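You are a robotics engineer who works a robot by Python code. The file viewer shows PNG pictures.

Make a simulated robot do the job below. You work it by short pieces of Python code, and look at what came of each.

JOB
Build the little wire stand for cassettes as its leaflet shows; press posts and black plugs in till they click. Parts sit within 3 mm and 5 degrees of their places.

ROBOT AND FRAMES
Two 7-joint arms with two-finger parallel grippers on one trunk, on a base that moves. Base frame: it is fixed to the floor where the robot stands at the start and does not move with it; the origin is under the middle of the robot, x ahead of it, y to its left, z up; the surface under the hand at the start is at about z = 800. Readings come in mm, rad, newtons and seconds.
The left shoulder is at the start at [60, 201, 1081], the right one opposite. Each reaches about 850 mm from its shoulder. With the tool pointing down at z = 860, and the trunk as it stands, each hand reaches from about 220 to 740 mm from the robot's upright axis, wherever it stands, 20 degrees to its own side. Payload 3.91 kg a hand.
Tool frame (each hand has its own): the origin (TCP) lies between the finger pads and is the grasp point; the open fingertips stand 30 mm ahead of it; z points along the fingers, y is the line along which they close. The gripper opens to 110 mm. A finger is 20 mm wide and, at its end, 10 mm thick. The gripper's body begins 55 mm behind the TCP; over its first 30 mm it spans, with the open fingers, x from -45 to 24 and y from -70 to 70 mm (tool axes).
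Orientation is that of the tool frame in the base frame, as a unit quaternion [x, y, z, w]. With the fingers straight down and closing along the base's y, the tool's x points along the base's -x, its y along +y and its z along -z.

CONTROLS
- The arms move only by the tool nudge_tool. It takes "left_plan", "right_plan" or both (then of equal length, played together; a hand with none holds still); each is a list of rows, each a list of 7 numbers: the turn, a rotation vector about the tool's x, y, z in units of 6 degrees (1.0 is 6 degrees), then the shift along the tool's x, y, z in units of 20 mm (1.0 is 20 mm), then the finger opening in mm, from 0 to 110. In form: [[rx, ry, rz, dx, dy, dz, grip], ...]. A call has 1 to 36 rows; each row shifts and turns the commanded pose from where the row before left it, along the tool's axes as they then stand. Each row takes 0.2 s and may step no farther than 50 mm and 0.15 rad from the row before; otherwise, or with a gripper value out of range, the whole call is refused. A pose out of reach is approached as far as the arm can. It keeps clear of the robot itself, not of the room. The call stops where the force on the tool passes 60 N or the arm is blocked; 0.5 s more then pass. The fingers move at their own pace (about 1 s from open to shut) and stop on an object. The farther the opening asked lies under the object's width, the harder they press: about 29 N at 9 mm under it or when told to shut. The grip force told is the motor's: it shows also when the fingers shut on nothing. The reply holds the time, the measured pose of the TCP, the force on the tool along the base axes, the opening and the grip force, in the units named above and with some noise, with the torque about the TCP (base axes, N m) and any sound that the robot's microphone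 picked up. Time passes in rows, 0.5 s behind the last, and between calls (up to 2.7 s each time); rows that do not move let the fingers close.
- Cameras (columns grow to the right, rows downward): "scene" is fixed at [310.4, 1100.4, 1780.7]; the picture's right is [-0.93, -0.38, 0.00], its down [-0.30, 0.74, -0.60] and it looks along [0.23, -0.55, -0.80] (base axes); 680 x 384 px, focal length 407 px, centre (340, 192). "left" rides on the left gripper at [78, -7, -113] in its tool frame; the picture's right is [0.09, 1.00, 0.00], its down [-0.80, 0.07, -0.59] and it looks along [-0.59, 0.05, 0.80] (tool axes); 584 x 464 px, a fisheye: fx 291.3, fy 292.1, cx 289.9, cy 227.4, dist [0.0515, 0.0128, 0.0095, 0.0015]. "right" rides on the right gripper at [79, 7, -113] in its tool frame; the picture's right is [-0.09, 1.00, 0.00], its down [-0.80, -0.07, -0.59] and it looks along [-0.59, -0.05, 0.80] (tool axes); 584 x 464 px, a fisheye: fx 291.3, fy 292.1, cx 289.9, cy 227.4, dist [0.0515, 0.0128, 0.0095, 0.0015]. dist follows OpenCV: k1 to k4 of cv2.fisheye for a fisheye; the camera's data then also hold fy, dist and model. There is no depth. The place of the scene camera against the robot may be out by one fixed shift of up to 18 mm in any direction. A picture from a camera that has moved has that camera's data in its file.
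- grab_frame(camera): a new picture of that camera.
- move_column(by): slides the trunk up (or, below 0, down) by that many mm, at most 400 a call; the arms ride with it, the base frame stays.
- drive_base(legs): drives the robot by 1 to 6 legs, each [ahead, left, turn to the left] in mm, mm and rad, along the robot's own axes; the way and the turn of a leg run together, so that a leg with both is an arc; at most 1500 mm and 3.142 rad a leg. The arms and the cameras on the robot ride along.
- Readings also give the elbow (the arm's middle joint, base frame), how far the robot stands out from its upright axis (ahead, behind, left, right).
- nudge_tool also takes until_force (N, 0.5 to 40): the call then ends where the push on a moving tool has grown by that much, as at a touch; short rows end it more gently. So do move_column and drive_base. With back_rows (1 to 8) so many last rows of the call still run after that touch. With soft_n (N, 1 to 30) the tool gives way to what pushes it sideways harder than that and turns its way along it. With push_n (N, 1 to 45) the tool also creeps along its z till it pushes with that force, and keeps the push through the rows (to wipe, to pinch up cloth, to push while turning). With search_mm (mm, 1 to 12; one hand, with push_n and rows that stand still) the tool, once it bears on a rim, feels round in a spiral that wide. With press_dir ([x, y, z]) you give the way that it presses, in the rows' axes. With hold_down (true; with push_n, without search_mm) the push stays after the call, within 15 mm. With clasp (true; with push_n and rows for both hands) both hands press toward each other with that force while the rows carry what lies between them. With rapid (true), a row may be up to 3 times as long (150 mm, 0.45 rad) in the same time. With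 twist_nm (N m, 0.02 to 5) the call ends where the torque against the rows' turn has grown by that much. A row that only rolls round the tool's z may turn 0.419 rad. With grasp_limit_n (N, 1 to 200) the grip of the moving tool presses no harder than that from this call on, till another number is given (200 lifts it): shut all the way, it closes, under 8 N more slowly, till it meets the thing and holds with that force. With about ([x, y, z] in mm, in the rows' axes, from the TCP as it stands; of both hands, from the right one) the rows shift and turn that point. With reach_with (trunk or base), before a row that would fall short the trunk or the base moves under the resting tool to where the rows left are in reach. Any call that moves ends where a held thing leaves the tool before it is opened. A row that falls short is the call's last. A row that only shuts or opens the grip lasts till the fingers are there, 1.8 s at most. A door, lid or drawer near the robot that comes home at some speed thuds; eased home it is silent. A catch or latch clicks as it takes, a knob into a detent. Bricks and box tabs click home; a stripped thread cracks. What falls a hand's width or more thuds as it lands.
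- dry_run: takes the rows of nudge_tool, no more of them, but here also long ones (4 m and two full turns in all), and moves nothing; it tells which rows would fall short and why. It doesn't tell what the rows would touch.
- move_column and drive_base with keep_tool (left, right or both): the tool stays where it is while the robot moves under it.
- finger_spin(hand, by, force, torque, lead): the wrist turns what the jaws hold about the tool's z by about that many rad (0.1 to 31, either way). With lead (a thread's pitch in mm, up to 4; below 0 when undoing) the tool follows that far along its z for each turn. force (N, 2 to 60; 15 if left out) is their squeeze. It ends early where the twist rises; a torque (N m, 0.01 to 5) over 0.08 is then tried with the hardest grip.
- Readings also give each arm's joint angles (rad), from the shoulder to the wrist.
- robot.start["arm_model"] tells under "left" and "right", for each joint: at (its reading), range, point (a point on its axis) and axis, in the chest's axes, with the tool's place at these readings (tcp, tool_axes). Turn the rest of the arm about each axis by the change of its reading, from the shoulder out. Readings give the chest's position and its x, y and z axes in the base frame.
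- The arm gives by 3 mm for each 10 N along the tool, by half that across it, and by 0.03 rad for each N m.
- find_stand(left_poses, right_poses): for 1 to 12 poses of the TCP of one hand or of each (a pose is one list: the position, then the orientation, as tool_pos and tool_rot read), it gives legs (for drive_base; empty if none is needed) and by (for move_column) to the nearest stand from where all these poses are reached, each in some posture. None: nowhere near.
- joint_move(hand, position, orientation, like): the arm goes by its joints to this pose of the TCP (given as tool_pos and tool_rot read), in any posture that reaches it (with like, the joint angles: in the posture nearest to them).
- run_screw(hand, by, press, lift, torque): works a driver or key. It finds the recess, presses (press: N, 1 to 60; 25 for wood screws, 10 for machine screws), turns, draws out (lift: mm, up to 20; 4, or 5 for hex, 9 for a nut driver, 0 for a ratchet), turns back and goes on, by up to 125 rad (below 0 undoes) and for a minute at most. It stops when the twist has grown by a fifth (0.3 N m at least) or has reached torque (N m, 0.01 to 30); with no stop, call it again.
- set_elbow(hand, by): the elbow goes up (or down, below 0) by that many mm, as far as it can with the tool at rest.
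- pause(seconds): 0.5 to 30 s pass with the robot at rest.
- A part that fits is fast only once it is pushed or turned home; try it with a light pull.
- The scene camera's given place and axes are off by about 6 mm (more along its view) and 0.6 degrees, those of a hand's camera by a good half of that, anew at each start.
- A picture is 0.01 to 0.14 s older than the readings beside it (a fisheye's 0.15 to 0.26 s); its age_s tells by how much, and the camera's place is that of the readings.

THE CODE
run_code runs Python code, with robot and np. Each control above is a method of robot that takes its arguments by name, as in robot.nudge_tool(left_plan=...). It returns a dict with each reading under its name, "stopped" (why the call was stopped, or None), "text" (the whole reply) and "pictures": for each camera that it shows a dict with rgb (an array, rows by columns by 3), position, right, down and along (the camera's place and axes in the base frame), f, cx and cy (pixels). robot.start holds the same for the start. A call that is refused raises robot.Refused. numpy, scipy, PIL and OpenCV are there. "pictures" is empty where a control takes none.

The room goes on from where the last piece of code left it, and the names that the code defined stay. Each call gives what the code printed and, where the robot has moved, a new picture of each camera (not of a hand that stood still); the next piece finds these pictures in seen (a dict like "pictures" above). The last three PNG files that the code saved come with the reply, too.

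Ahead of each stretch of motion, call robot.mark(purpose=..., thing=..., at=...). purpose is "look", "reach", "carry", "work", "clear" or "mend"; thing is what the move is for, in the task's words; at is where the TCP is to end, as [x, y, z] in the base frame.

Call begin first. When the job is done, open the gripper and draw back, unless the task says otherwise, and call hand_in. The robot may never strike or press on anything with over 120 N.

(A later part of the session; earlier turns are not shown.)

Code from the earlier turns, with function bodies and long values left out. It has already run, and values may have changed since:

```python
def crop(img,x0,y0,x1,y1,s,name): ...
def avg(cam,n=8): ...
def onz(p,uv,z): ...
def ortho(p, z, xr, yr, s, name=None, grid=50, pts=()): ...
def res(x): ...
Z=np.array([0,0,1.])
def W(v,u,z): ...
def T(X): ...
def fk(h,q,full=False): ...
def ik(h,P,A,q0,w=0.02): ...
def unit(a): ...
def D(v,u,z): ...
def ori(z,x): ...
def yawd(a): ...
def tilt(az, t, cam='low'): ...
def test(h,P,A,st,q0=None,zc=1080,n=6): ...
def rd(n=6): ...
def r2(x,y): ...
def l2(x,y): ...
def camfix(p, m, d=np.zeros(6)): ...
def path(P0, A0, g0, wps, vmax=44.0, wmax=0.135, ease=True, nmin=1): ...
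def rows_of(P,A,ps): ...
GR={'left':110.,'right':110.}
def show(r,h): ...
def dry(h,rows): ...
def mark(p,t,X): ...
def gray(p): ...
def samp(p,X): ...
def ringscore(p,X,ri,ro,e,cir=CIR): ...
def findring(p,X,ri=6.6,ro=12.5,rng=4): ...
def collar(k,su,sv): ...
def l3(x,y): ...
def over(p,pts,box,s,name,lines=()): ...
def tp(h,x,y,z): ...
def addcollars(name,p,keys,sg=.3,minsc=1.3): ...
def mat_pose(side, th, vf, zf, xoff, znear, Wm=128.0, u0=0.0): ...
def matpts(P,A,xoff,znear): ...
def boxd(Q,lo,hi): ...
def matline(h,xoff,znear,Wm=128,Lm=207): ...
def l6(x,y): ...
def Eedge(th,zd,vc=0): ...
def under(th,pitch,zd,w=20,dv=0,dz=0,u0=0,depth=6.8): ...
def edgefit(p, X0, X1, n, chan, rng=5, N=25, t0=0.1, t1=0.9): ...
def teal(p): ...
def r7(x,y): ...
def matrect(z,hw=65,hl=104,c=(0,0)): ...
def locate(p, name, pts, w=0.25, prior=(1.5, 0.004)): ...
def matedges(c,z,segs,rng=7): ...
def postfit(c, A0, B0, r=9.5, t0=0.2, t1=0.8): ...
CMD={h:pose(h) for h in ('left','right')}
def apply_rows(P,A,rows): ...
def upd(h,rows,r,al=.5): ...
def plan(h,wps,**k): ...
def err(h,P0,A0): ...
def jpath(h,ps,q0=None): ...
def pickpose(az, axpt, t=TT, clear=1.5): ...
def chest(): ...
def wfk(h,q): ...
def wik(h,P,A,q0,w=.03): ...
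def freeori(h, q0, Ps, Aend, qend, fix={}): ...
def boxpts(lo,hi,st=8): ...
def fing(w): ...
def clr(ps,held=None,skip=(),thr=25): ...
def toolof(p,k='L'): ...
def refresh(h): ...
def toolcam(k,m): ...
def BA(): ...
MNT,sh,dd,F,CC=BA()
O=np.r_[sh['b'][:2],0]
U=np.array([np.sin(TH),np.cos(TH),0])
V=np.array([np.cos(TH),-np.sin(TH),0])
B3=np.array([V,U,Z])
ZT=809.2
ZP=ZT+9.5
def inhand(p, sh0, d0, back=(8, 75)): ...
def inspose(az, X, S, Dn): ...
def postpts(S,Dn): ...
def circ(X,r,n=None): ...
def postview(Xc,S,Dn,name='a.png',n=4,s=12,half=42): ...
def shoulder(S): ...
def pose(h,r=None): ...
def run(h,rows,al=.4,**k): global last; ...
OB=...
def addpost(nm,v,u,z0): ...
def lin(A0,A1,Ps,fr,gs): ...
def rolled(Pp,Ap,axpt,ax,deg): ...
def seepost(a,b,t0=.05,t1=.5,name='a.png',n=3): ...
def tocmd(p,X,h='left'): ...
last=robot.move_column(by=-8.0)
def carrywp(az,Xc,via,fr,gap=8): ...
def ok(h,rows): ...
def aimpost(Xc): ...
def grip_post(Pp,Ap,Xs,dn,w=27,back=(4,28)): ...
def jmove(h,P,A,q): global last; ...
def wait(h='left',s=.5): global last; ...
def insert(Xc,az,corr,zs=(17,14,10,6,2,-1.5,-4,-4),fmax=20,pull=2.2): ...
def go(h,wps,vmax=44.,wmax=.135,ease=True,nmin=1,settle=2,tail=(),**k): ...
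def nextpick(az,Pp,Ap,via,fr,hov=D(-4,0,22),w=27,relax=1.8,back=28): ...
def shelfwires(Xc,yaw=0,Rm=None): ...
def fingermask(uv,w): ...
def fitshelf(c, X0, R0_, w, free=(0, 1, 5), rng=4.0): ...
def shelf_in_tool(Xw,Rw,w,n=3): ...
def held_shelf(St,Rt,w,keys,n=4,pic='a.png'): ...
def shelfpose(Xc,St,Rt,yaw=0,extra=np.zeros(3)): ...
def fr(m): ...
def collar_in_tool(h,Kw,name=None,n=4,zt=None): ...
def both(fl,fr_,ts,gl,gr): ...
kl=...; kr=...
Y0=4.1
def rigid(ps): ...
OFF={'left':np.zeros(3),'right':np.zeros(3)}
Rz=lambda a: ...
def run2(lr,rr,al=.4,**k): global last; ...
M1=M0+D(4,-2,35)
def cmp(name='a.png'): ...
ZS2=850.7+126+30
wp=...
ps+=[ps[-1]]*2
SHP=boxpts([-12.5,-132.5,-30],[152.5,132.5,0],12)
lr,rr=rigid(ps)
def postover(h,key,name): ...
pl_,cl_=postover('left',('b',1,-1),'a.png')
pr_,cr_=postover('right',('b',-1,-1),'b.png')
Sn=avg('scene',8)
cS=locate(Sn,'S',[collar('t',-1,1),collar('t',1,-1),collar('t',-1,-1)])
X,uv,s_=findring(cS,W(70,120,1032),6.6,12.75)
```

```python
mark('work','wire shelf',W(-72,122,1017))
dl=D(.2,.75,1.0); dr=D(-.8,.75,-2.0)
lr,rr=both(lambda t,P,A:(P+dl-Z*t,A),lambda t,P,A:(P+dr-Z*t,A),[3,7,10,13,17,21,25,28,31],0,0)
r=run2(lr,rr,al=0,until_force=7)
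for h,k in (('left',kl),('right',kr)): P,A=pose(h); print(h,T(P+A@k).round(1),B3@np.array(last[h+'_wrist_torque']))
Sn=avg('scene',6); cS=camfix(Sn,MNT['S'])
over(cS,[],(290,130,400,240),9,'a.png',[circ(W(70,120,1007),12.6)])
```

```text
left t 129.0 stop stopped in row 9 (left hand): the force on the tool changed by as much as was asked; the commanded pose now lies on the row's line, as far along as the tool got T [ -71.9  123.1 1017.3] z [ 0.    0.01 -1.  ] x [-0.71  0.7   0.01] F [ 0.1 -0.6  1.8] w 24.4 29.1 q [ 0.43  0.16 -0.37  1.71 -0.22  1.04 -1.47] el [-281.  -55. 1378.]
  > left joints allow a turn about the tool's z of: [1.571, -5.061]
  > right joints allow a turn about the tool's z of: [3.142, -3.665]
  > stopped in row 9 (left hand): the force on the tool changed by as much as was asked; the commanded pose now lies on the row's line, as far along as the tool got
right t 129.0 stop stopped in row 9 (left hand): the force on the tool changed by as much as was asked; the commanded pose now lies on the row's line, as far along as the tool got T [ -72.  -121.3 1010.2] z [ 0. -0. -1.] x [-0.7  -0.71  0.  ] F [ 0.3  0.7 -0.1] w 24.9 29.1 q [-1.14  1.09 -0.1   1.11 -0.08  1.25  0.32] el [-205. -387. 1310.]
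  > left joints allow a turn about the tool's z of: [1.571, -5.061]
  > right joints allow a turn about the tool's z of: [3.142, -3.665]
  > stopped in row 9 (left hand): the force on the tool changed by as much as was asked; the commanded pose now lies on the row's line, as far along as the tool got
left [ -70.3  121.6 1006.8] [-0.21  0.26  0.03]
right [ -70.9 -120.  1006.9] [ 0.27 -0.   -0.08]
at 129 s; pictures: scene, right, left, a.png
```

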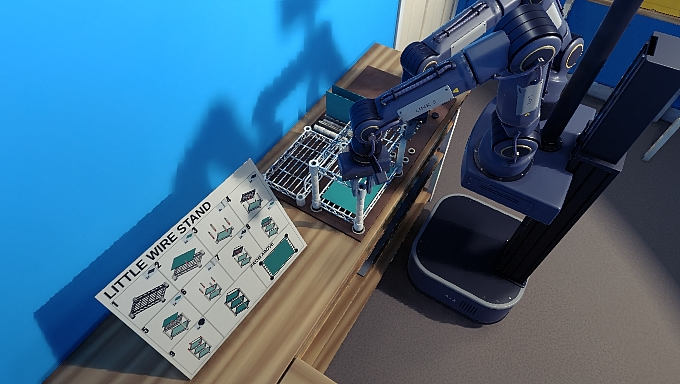

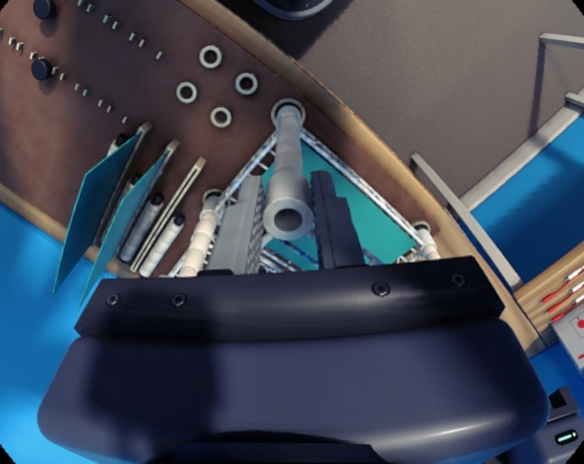

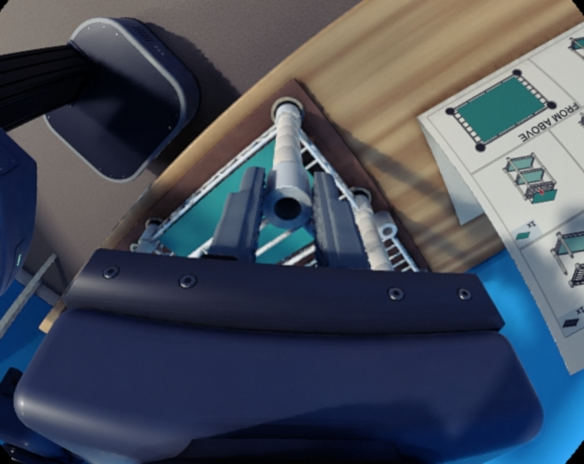

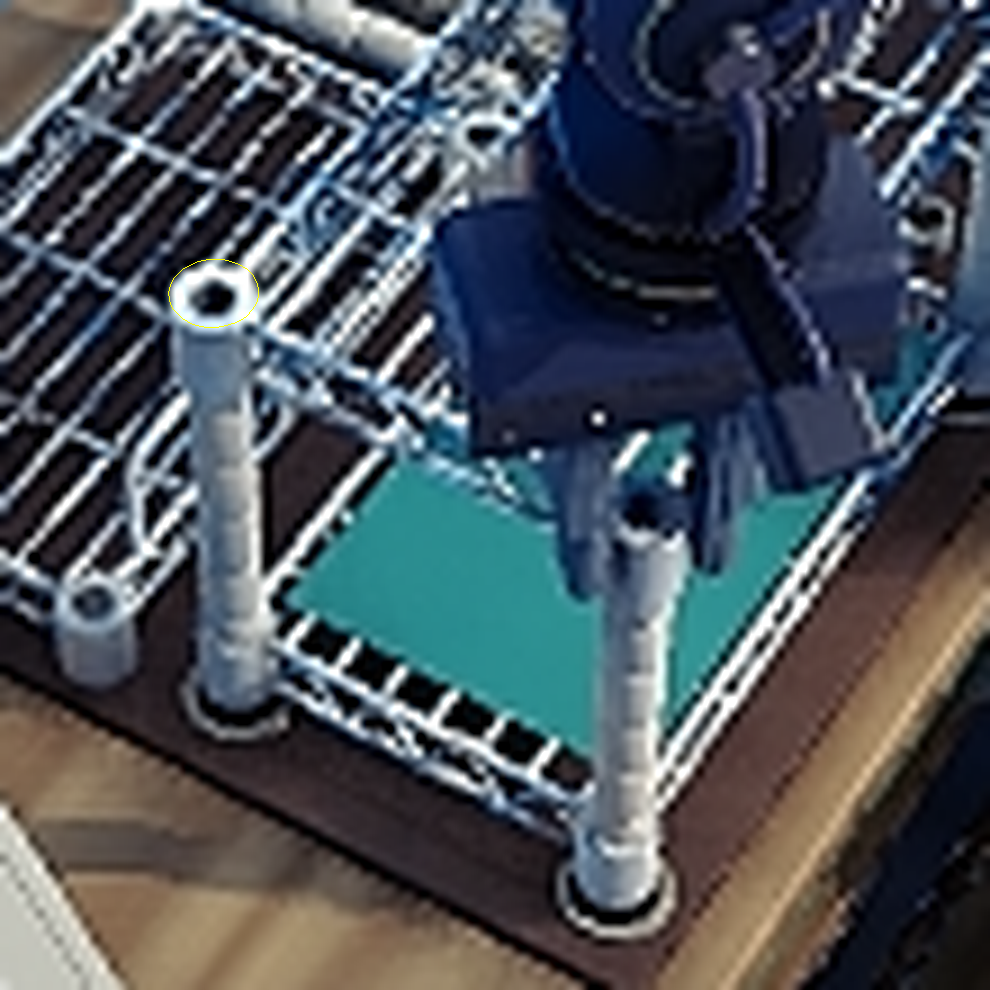

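```python
ZM=1006.9
del OB['mid']
OB['shelf2']=([-83,-133,977],[83,133,ZM])
for k in ('FL','NL','FR','NR'): OB[k][1][2]=977
print(T(F['m2n']),T(F['m2f']),T(F['m1n']))
P,A=CMD['left']; Pm=W(139.5,-198,975)
pl=path(P,A,31,[(P+Z*34,A,31)]+lin(A,tilt(0,0),[W(0,30,1085),W(110,-140,1075),W(138,-195,1020),Pm],[.35,.85,1,1],[31,28,26,26]))
clr(pl+[(Pm-Z*16,tilt(0,0),26)],thr=25)
Pr,Ar=CMD['right']
pr=path(Pr,Ar,31,[(Pr+Z*38,Ar,31)]+lin(Ar,tilt(0,35),[W(-60,-250,1085),W(-10,-520,1090)],[.3,1],[31,28])); clr(pr,thr=25)
lr=rows_of(P,A,[(P,A,31)]+pl+[pl[-1]]*2); rr=rows_of(Pr,Ar,[(Pr,Ar,31)]+pr)
mark('clear','wire shelf',P)
run2(lr[:1],rr[:1],al=0)
mark('reach','mat',Pm-Z*16)
run2(lr[1:],rr[1:]); err('left',Pm,tilt(0,0))
p=avg('left',4); c=camfix(p,MNT['L']); w=last['left_width']/2
over(c,[W(v,-198,937.4) for v in (80,110,139.5,170)],(150,0,450,270),4,'a.png',[circ(W(70,-120,ZM),12.6)])
```

```text
[  36.43 -198.    937.39] [ 243.79 -198.18  934.19] [  36.68 -234.68  937.38]
clear 14 {('fing', 'shelf2'): (5.2, 0), ('fing', 'M1'): (11.7, 13), ('fing', 'M2'): (9.0, 13)}
clear 12 {('fing', 'shelf2'): (0.0, 0)}
left t 129.7 stop None T [ -72.6  123.4 1017.8] z [-0. -0. -1.] x [-0.71  0.7   0.  ] F [-0.6  0.5 -0.4] w 30.8 0.0 q [ 0.43  0.16 -0.37  1.7  -0.22  1.05 -1.47] el [-279.  -53. 1378.]
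  > left joints allow a turn about the tool's z of: [1.571, -5.061]
  > right joints allow a turn about the tool's z of: [3.142, -3.665]
right t 129.7 stop None T [ -72.1 -122.8 1011.2] z [ 0. -0. -1.] x [-0.7  -0.71  0.  ] F [-0.1  0.6  0.4] w 30.9 0.0 q [-1.14  1.09 -0.1   1.12 -0.08  1.25  0.32] el [-205. -391. 1315.]
  > left joints allow a turn about the tool's z of: [1.571, -5.061]
  > right joints allow a turn about the tool's z of: [3.142, -3.665]
left t 133.6 stop None T [ 138.5 -199.5  978.4] z [-0.01 -0.01 -1.  ] x [-1.    0.    0.01] F [-0.1  0.2 -0.3] w 26.9 0.1 q [-0.2   0.66 -0.15  1.48 -0.29  1.06  0.23] el [-125. -137. 1340.]
  > left joints allow a turn about the tool's z of: [3.665, -3.665]
  > right joints allow a turn about the tool's z of: [1.745, -4.014]
right t 133.6 stop None T [ -10.8 -520.5 1090.1] z [ 0.57  0.   -0.82] x [-0.82  0.   -0.57] F [ 0.5 -1.1 -1.2] w 27.7 0.1 q [-1.21 -0.04 -0.61  2.25 -0.94  0.78  1.13] el [-333. -720. 1384.]
  > left joints allow a turn about the tool's z of: [3.665, -3.665]
  > right joints allow a turn about the tool's z of: [1.745, -4.014]
  err [-1.  -1.5  3.4] [-0.38  0.38 -0.01]
at 134 s; pictures: scene, right, left, a.png
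```

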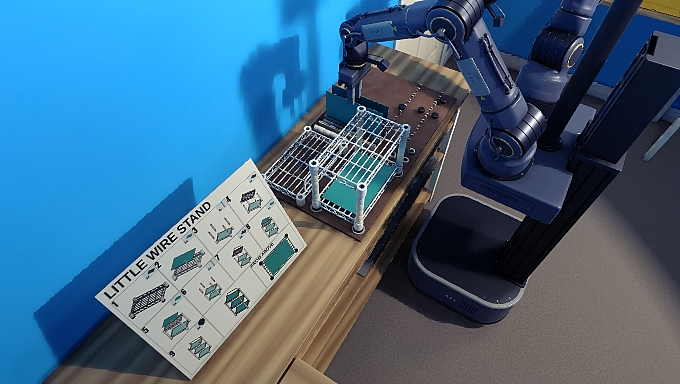

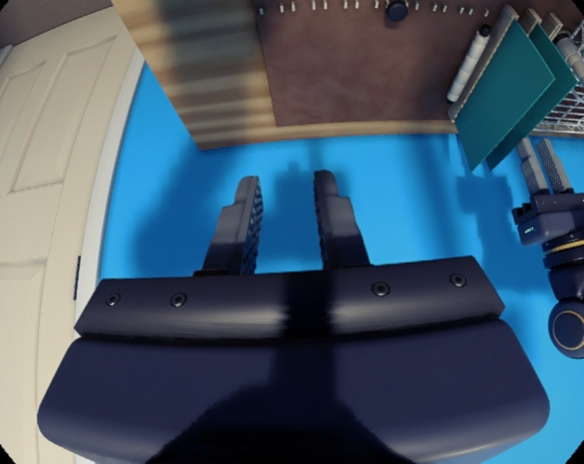

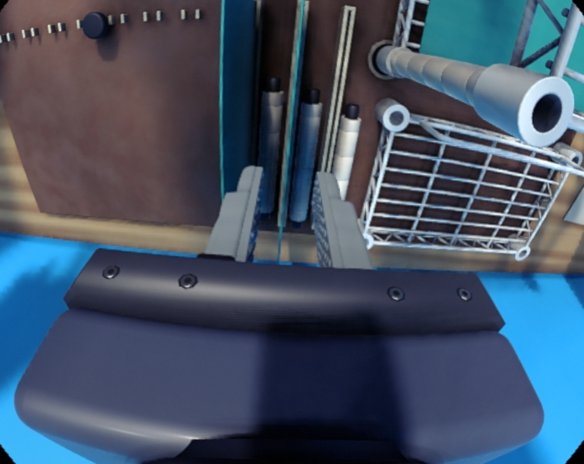

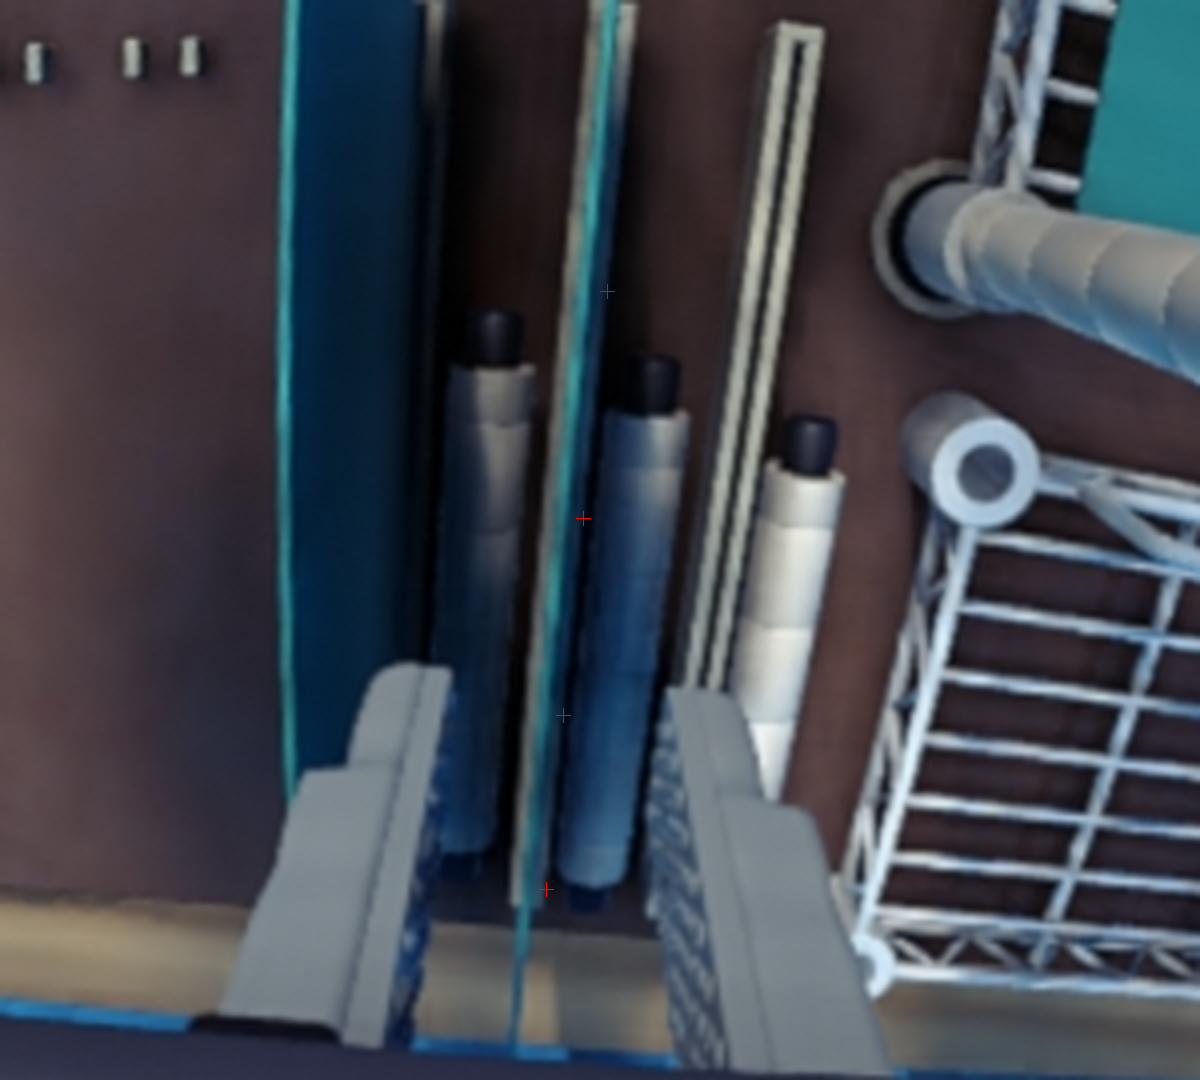

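```python
wait('left',.5)
Lm=avg('left',8); c=locate(Lm,'L',[collar('t',-1,-1),collar('t',1,1),collar('t',-1,1)])
def lm4(x,y): return (150+x/4-.5,y/4-.5)
over(c,[],(150,0,450,270),4,'a.png')
Xk,uv,s_=findring(c,W(70,-120,ZM),6.6,12.75); print('FR collar',T(Xk),s_)
PB={}
for k,(a,b) in {'P6':((112,-219),(238,-219)),'P7':((120,-182.5),(246,-182.5)),'P8':((131,-147),(257,-147))}.items():
    A1,B1,w=postfit(c,W(*a,ZP),W(*b,ZP),t0=.05,t1=.5); print(k,T(A1).round(1),T(B1).round(1),round(w,1)); PB[k]=(T(A1),T(B1))
Rm_=avg('right',6); cR=camfix(Rm_,MNT['R']); crop(Rm_['rgb'],400,0,584,190,6,'b.png')
ortho(c,834,(500,860),(60,300),3.5,'c.png',grid=0,pts=[W(v,u,834) for v in (31,248) for u in (-237.5,-200.7,-163.9)])
```

```text
left t 134.1 stop None T [ 138.4 -199.6  978.4] z [-0.01 -0.01 -1.  ] x [-1.    0.    0.01] F [ 0.4 -0.4  0.5] w 26.9 0.0 q [-0.2   0.66 -0.15  1.48 -0.29  1.06  0.23] el [-125. -137. 1340.]
located 2 d [ 0.32 -0.57 -0.47] [-0.13  0.   -0.03] res 0.014252795400693685
FR collar [  69.34 -120.4  1006.9 ] 1.6405717272507858
P6 [ 110.2 -220.1  818.7] [ 235.8 -221.4  818.7] 19.2
P7 [ 118.  -184.2  818.7] [ 243.3 -184.4  818.7] 19.1
P8 [ 126.4 -148.8  818.7] [ 260.5 -148.3  818.7] 24.1
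at 134 s; pictures: scene, a.png, b.png, c.png
```

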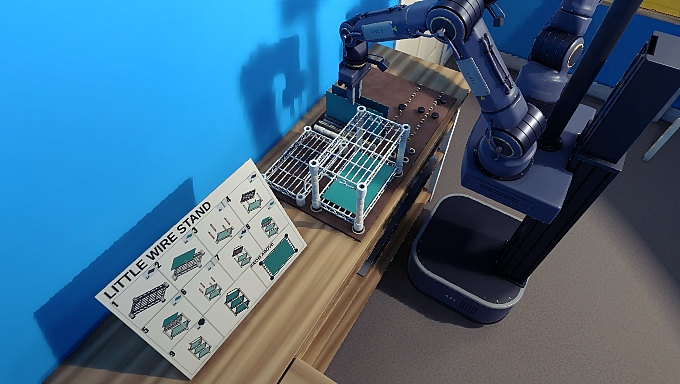

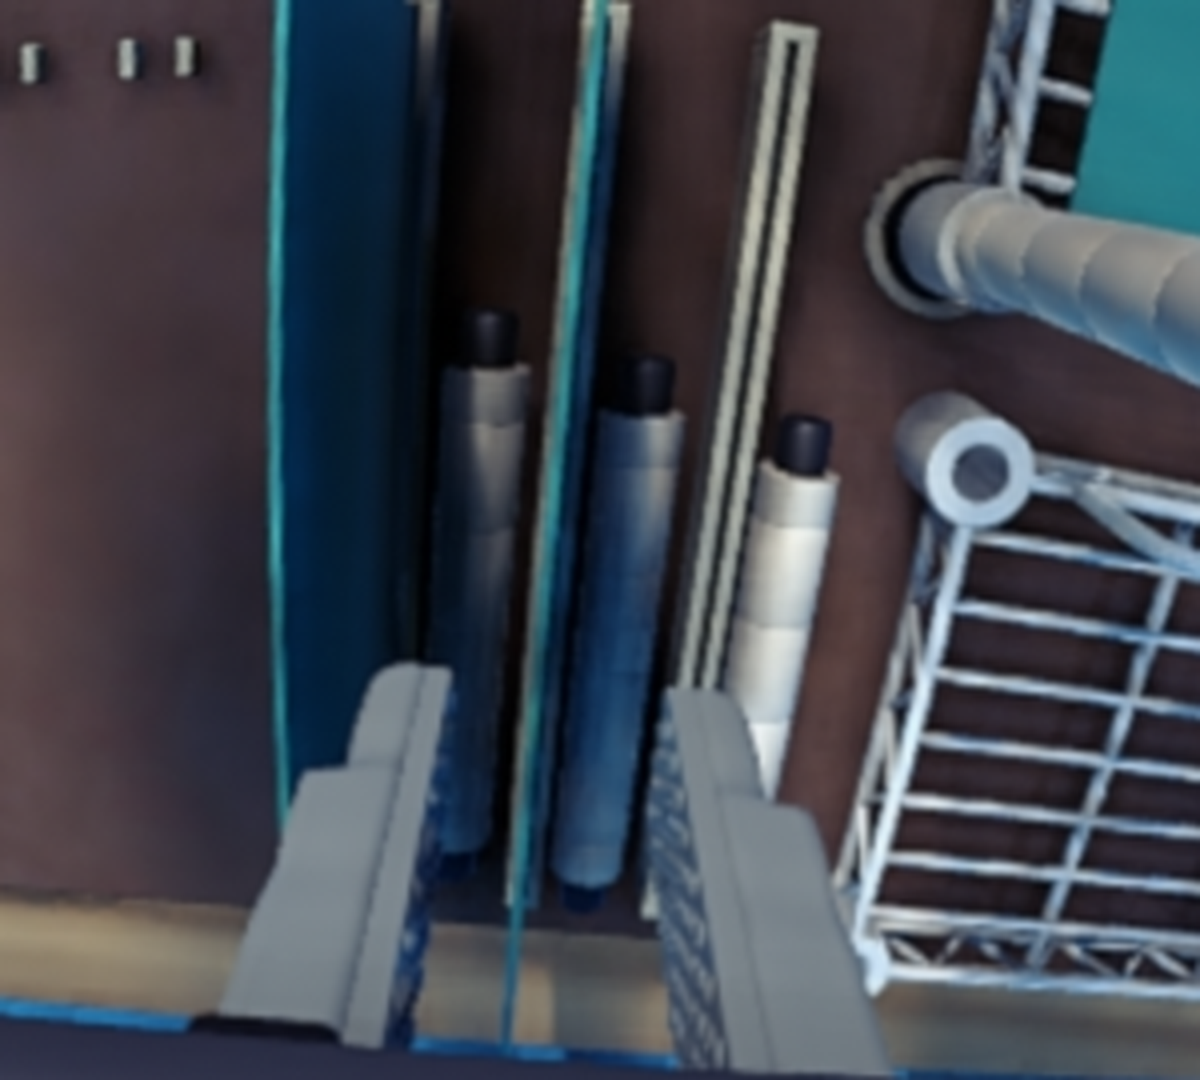

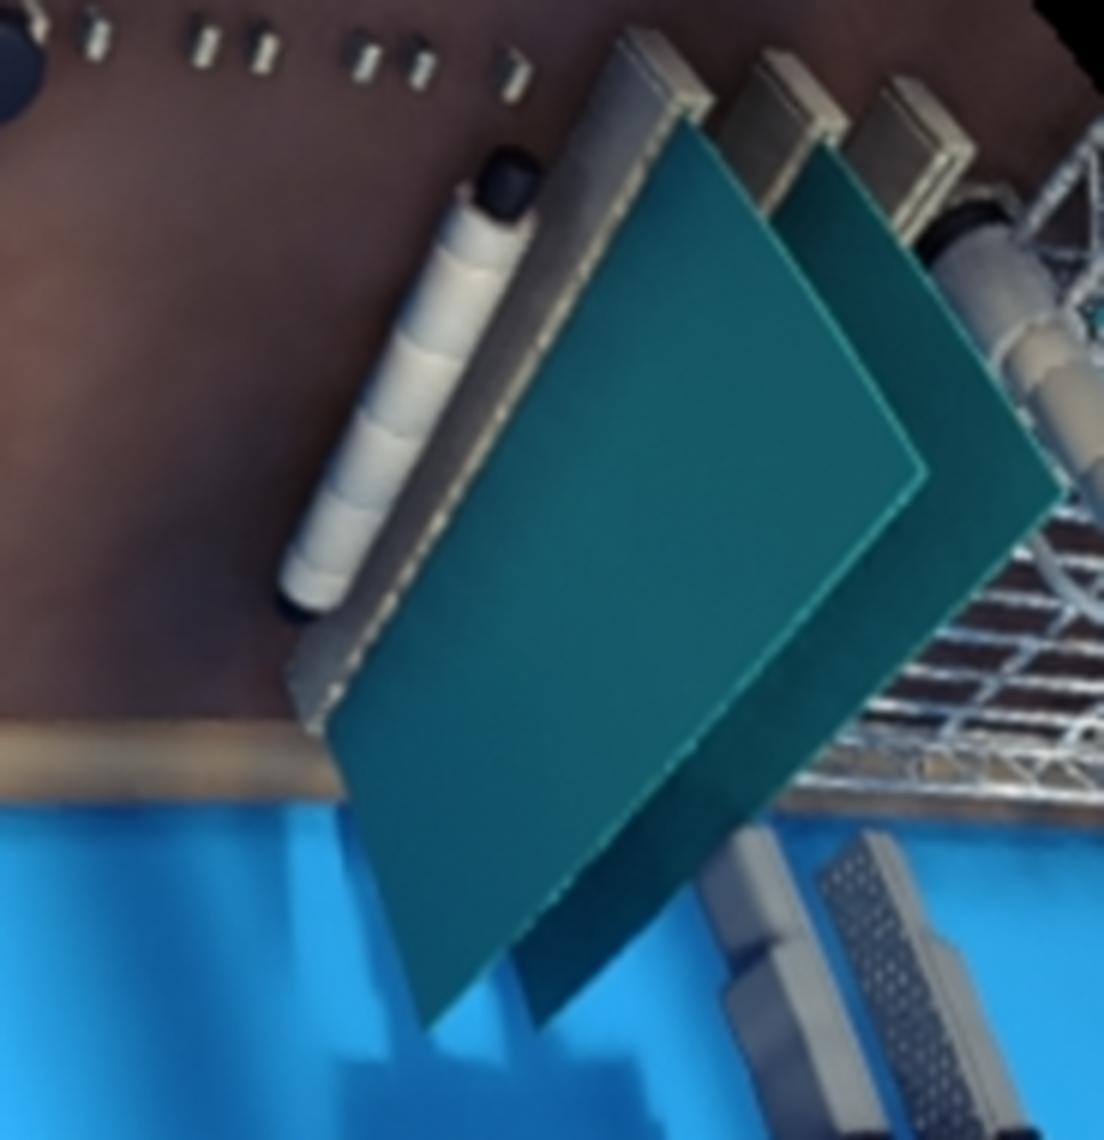

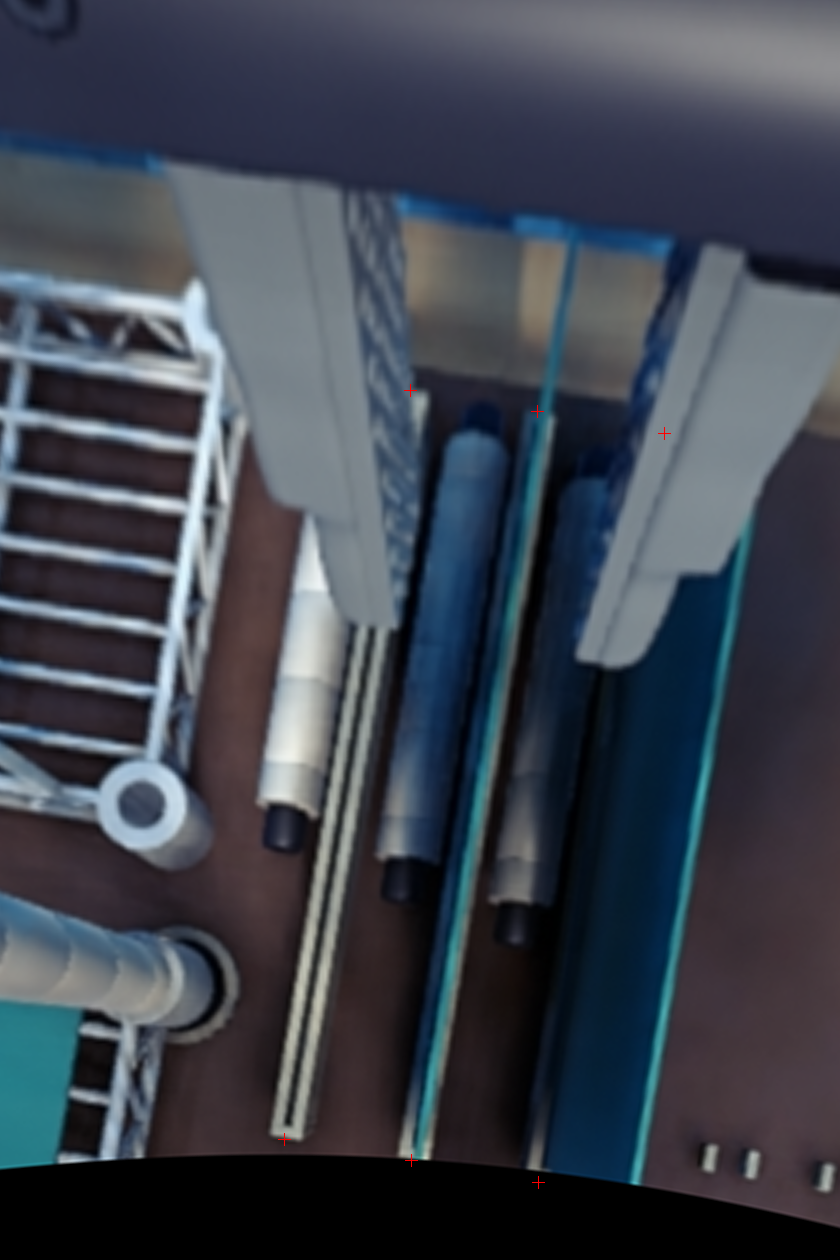

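```python
cc=camfix(Lm,MNT['L'])
e=[T(onz(cc,lm4(*q),937.4)) for q in [(599,20),(567,300),(541,600),(526,790)]]; print(e)
print('wall',T(onz(c,lm4(100,1008),808.3)),T(onz(c,lm4(620,1052),808.3)),'tray edge',T(onz(c,lm4(600,927),ZT)), 'R wall',T(onz(cR,(400+150/6,805/6),808.3)))
Xg=tocmd(Lm,W(139.5,np.mean([q[1] for q in e[1:]]),0)); Xg[2]=937.4+21; print(T(Xg))
mark('reach','mat',Xg)
go('left',[(Xg,tilt(0,0),26)],vmax=12,settle=0,tail=[[0]*7,[0]*7])
P,A=pose('left'); XO=float((W(139.7,0,0)-P)@A[:,0]); ZN=float(P[2]-937.4); print(XO,ZN)
```

```text
[array([  47.34, -202.33,  937.4 ]), array([  81.48, -202.94,  937.4 ]), array([ 122.  , -202.79,  937.4 ]), array([ 152.19, -202.6 ,  937.4 ])]
wall [ 320.83 -339.15  808.3 ] [ 320.66 -165.5   808.3 ] tray edge [ 270.39 -177.6   809.2 ] R wall [ 320.05 -259.35  808.3 ]
[ 139.6  -202.46  958.4 ]
left t 135.9 stop None T [ 139.6 -203.   957.6] z [-0.  0. -1.] x [-1.  0.  0.] F [0.4 0.5 0. ] w 0.3 29.3 q [-0.19  0.69 -0.15  1.5  -0.3   1.    0.24] el [-117. -139. 1334.]
  > left joints allow a turn about the tool's z of: [3.665, -3.665]
  err [-0.  -0.5 -0.8] [ 0.02  0.02 -0.09]
-0.0420380723504092 20.231379733223434
at 136 s; pictures: scene, left
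```

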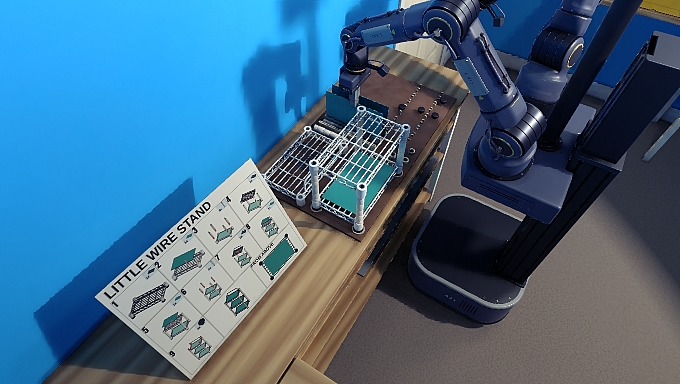

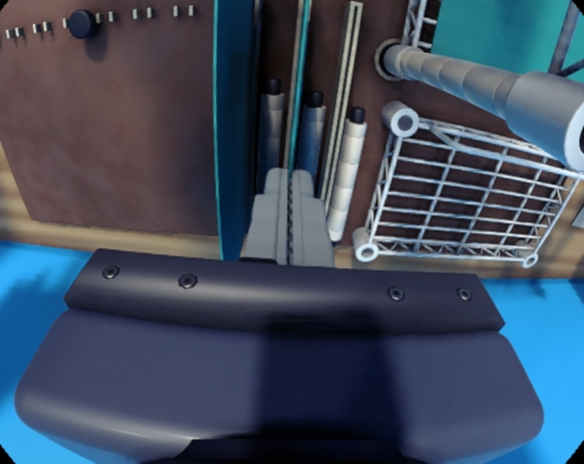

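```python
XO,ZN,WM=0.,20.6,128.; ZD=ZM-6.3
del OB['M2']
MATP=np.array([[XO+x,0,ZN+z] for x in np.linspace(-103.5,103.5,27) for z in np.linspace(0,128,17)])
P,A=CMD['left']
Pe,Ae=mat_pose(-1,25,60,ZD+12,XO,ZN,WM)
wp=[(P+Z*45,A,0)]+lin(A,Ae,[W(128,-200,1095),W(85,-160,1175),W(0,-70,1185),W(-60,-10,1130),Pe+Z*16,Pe],[0,.1,.45,.85,1,1],[0]*6)
ps=path(P,A,0,wp); clr(ps,MATP,thr=30)
Pa,Aa=mat_pose(-1,25,63,ZD+.9,XO,ZN,WM)
def under2(th,pitch,zd,w=20,dv=0,u0=0,depth=8.5,vf=63.5):
    t=np.radians(pitch); A=ori(V*np.cos(t)-Z*np.sin(t),-U); a=np.radians(th)
    return W(vf-128*np.cos(a)+dv,u0,zd+128*np.sin(a))-A@np.array([XO,w/2,30-depth]),A,w
dry('left',rows_of(P,A,ps+[(Pa,Aa,0),under2(15,39,ZD),under2(10,48,ZD)]))
```

```text
clear 20 {('fing', 'M1'): (18.9, 0), ('held', 'slots'): (0.8, 0), ('held', 'tray'): (25.6, 0), ('held', 'shelf2'): (5.7, 19)}
dry 23 every row is in reach
at 136 s; pictures: scene
```

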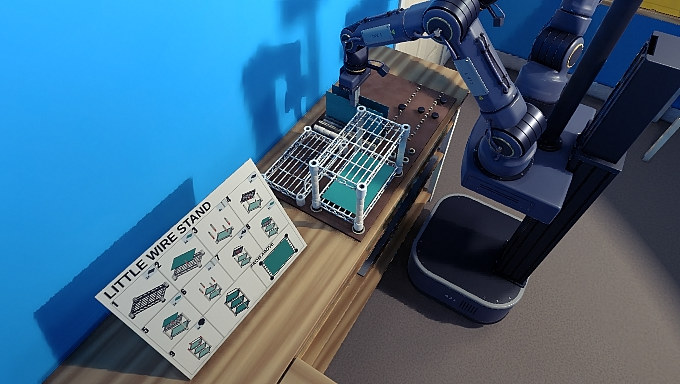

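```python
mark('carry','mat',Pa)
go('left',wp)
def matcheck(h='left',name='a.png',box=(285,95,425,215)):
    S=avg('scene',8); c=camfix(S,MNT['S']); ob=[]
    for k in [(70,120),(-70,120),(70,-120),(-70,-120)]:
        X,uv,s_=findring(c,W(*k,ZTOP),6.6,12.75); ob.append((T(X)-[k[0],k[1],ZTOP],s_))
    print([(o[0][:2].round(1),round(o[1],2)) for o in ob]); d=np.mean([o[0] for o in ob if o[1]>1.3],0); c['position']=c['position']-B3.T@d
    ch=teal(c); P,A=pose(h); t_=lambda x,z:tp(h,XO+x,-1,ZN+z)
    for nm,a,b,n in [('right',t_(103.5,0),t_(103.5,WM),A[:,0]),('left',t_(-103.5,0),t_(-103.5,WM),-A[:,0]),('near',t_(-103,0),t_(-30,0),-A[:,2]),('far',t_(-103,WM),t_(103,WM),A[:,2])]:
        print(nm,np.median(edgefit(c,a,b,n,ch,7)).round(1),end='; ')
    print('far edge',T(t_(0,WM)).round(1)); over(c,[],box,8,name,[matline(h,XO,ZN,WM)])
ZTOP=ZM; matcheck()
```

```text
left t 140.9 stop None T [ -75.4    1.  1074. ] z [ 0.91  0.   -0.42] x [ 0. -1.  0.] F [-0.3  0.7  0.6] w 0.3 29.1 q [-0.31 -0.74 -0.96  2.46  0.3   0.13  0.22] el [-545.  -40. 1284.]
  > left joints allow a turn about the tool's z of: [4.887, -3.665]
  err [-0.7  1.  -1.4] [-0.14  0.01  0.09]
[(array([-1.1,  1.1]), np.float64(1.93)), (array([-1.5,  1.1]), np.float64(1.85)), (array([-2.1,  1.7]), np.float64(1.97)), (array([-3. ,  3.6]), np.float64(0.4))]
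right 0.4; left 2.1; near 0.2; far 0.3; far edge [  59.7    1.  1012.1]
at 141 s; pictures: scene, left, a.png
```

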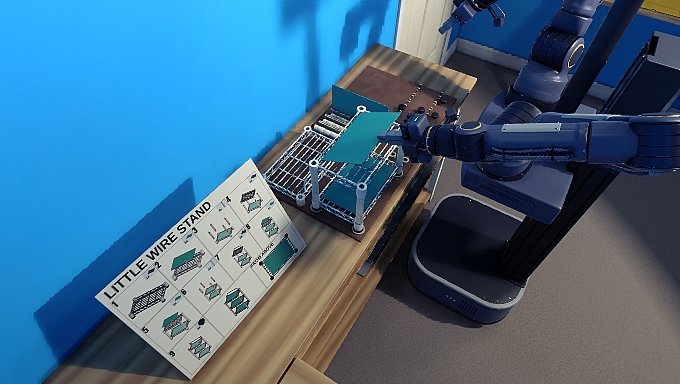

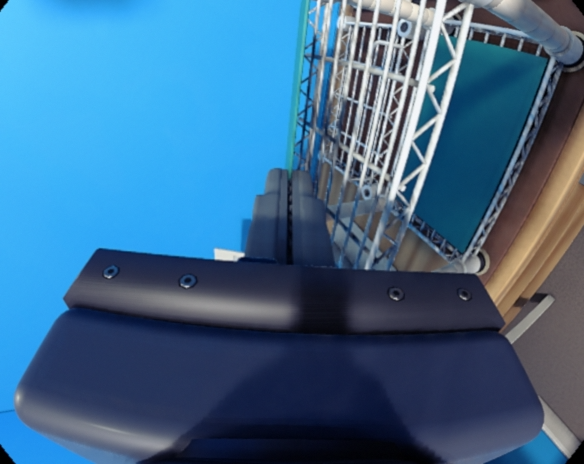

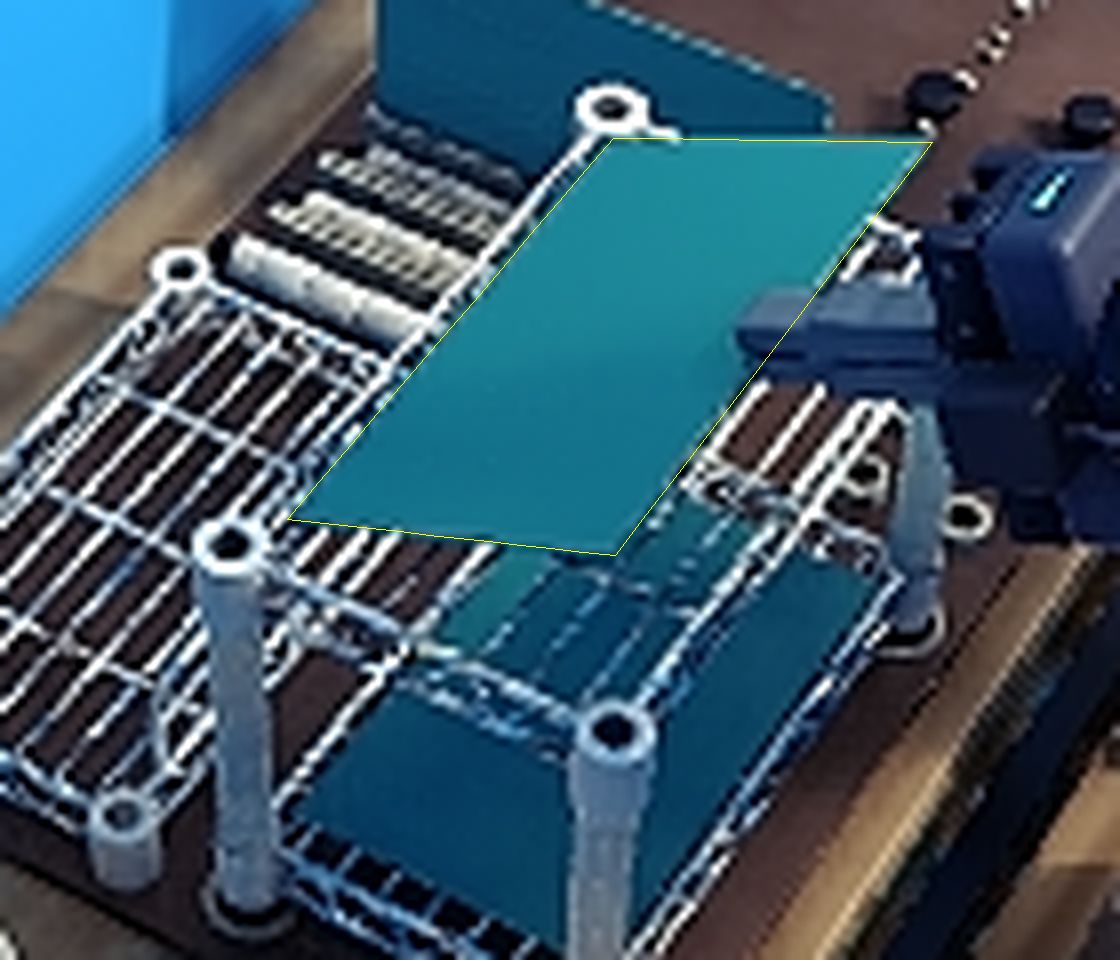

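```python
import inspect
Pa,Aa=mat_pose(-1,25,63,ZD+.9,XO,ZN,WM,u0=-.7)
print(T(Pa),T(CMD['left'][0]),ZTOP)
mark('carry','second mat',Pa)
go('left',[(Pa,Aa,0)],vmax=5,wmax=.05,settle=3)
print(last['text'])
matcheck()
```

```text
[ -71.68   -0.7  1064.3 ] [ -74.96    0.4  1074.84] 1006.9
left t 142.4 stop None T [ -71.1   -0.1 1064.3] z [ 0.91  0.   -0.42] x [ 0. -1.  0.] F [-1.3 -0.5 -0.5] w 0.3 29.4 q [-0.38 -0.75 -1.02  2.47  0.29  0.08  0.2 ] el [-541.  -26. 1278.]
  > left joints allow a turn about the tool's z of: [4.887, -3.84]
  err [ 0.6  0.6 -0. ] [-0.06  0.02  0.04]
time_s: 142.4
left_tool_pos: [461.3, 397.8, 1063.8]
left_tool_rot: [-0.545, 0.644, -0.41, 0.346]
left_wrist_force: [-1.4, -0.3, -0.5]
left_mean force: [0.12, 0.26, -0.07]
left_wrist_torque: [0.02, 0.0, 0.01]
left_width: 0.3
left_finger_force: 29.4
left_joint angles: [-0.375, -0.747, -1.025, 2.47, 0.291, 0.079, 0.204]
left_elbow: [-6.9, 450.1, 1277.6]
right_tool_pos: [433.9, -124.7, 1090.1]
right_tool_rot: [0.08, 0.951, -0.025, 0.299]
right_wrist_force: [-0.2, -0.4, -0.4]
right_mean force: [-0.12, 0.17, -0.17]
right_wrist_torque: [0.01, 0.01, -0.03]
right_width: 27.7
right_finger_force: 0.0
right_joint angles: [-1.208, -0.033, -0.616, 2.246, -0.939, 0.777, 1.124]
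right_elbow: [83.5, -269.2, 1384.0]
left joints allow a turn about the tool's z of: [4.887, -3.84]
trunk travel left (down, up): [-518.0, 72.0]
robot x, y, heading: [84.1, 65.8, -0.168]
stands out: [403.0, 287.0, 443.0, 402.0]
chest position: [84.0, 65.7, 1073.1]
chest axes: [[0.9858, -0.1678, -0.0002], [0.1678, 0.9858, -0.0005], [0.0003, 0.0004, 1.0]]
[(array([-1.4,  1.3]), np.float64(1.94)), (array([-1.4,  1.2]), np.float64(1.89)), (array([-2.1,  1.6]), np.float64(1.97)), (array([-3.5, -3.7]), np.float64(0.2))]
right 0.7; left 2.1; near -0.0; far 0.6; far edge [  64.    -0.1 1002.3]
at 142 s; pictures: scene, left, a.png
```

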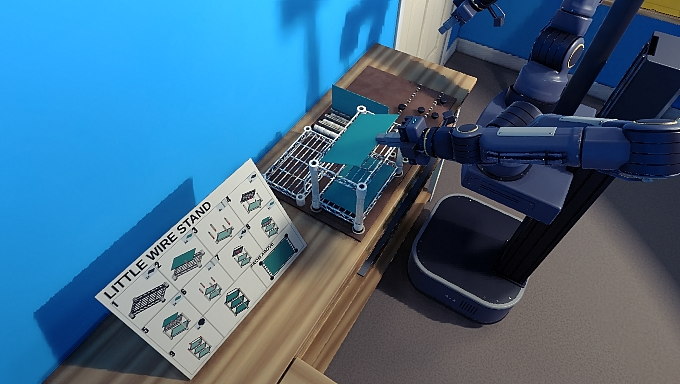

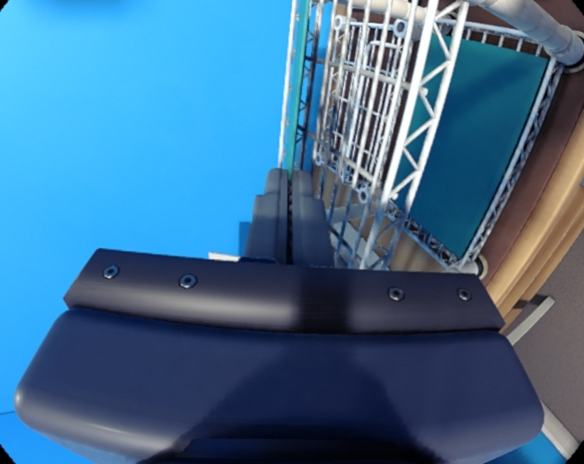

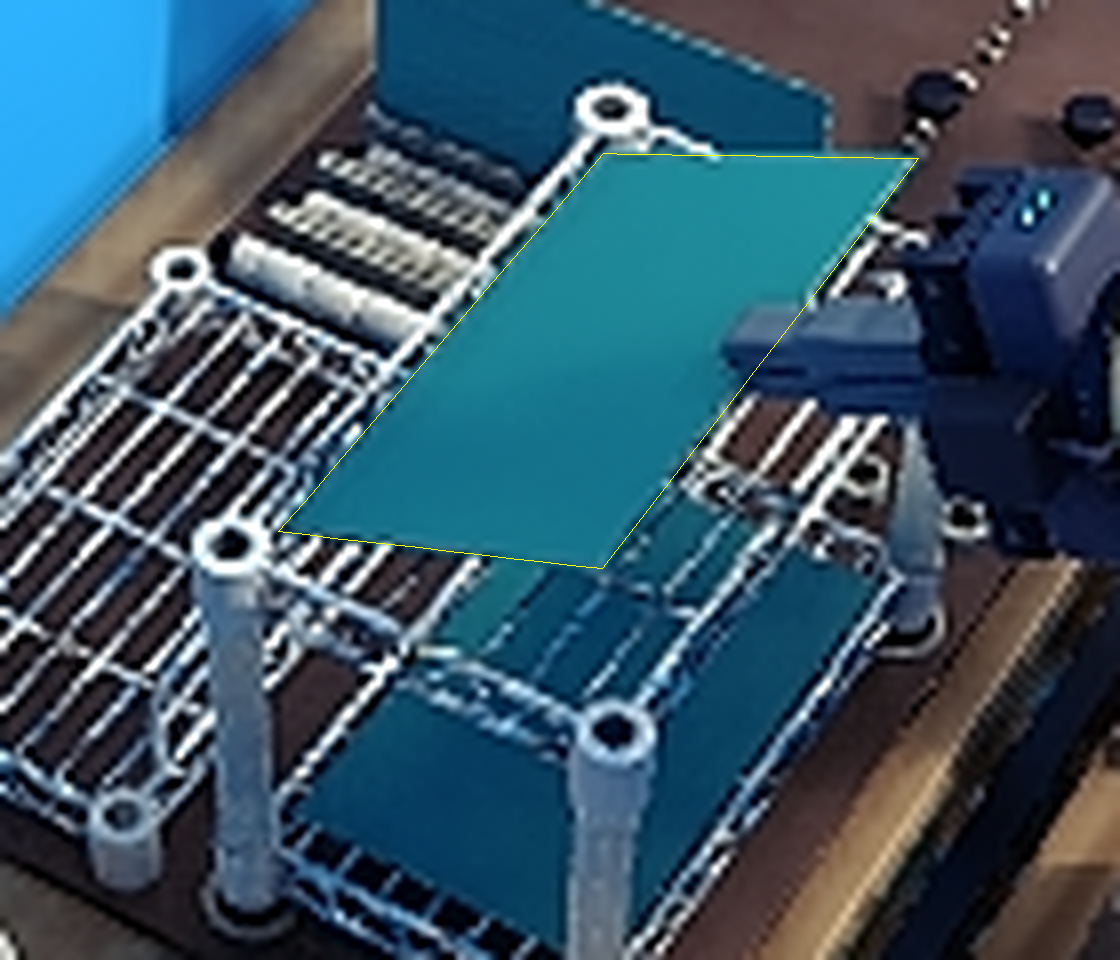

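```python
w1=under2(15,39,ZD,u0=-.7,vf=63); w2=under2(10,48,ZD,u0=-.7,vf=63)
P,A=CMD['left']
r0=[[0,0,0,0,0,0,20]]
g=GR['left']; 
ps=path(P,A,20,[w1,w2],vmax=15,wmax=.1)
ps+=path(w2[0],w2[1],20,[(w2[0]+D(-8,0,1.5),w2[1],20),(w2[0]+D(-14,0,8),w2[1],20)],vmax=8,wmax=.1)
rows=r0+rows_of(P,A,ps); rows+=[[0]*6+[20]]*2
print(len(rows),T(w1[0]),T(w2[0])); ok('left',rows)
mark('carry','second mat',w2[0]+D(-14,0,8))
run('left',rows)
print(last['text'][-300:])
S=avg('scene',8); c=camfix(S,MNT['S']); ob=[]
for k in [(70,120),(-70,120),(70,-120),(-70,-120)]:
    X,uv,s_=findring(c,W(*k,ZTOP),6.6,12.75); ob.append((T(X)-[k[0],k[1],ZTOP],s_))
print([(o[0][:2].round(1),round(o[1],2)) for o in ob]); d=np.mean([o[0] for o in ob if o[1]>1.3],0); c['position']=c['position']-B3.T@d
z=ZD+2
over(c,[],(285,95,425,215),8,'a.png',[[W(64,104,z),W(64,-104,z),W(-64,-104,z),W(-64,104,z),W(64,104,z)]])
```

```text
13 [ -71.05   -0.7  1055.03] [ -70.01   -0.7  1045.5 ]
left t 145.8 stop None T [ -83.3   -1.3 1053. ] z [ 0.67 -0.   -0.74] x [ 0. -1.  0.] F [-0.2 -0.3 -0.2] w 20.4 0.1 q [ 0.22 -0.41 -0.49  2.35  0.22  0.42  0.52] el [-458. -110. 1376.]
  > left joints allow a turn about the tool's z of: [4.887, -3.142]
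 turn about the tool's z of: [4.887, -3.142]
trunk travel left (down, up): [-518.0, 72.0]
robot x, y, heading: [84.2, 65.8, -0.168]
stands out: [403.0, 287.0, 445.0, 402.0]
chest position: [84.1, 65.4, 1073.1]
chest axes: [[0.9858, -0.1678, -0.0004], [0.1678, 0.9858, -0.0003], [0.0004, 0.0002, 1.0]]
[(array([-1.1,  1. ]), np.float64(1.9)), (array([-0.5,  2. ]), np.float64(1.85)), (array([-2.1,  1.8]), np.float64(1.97)), (array([-5.3, -3.2]), np.float64(0.17))]
at 146 s; pictures: scene, left, a.png
```

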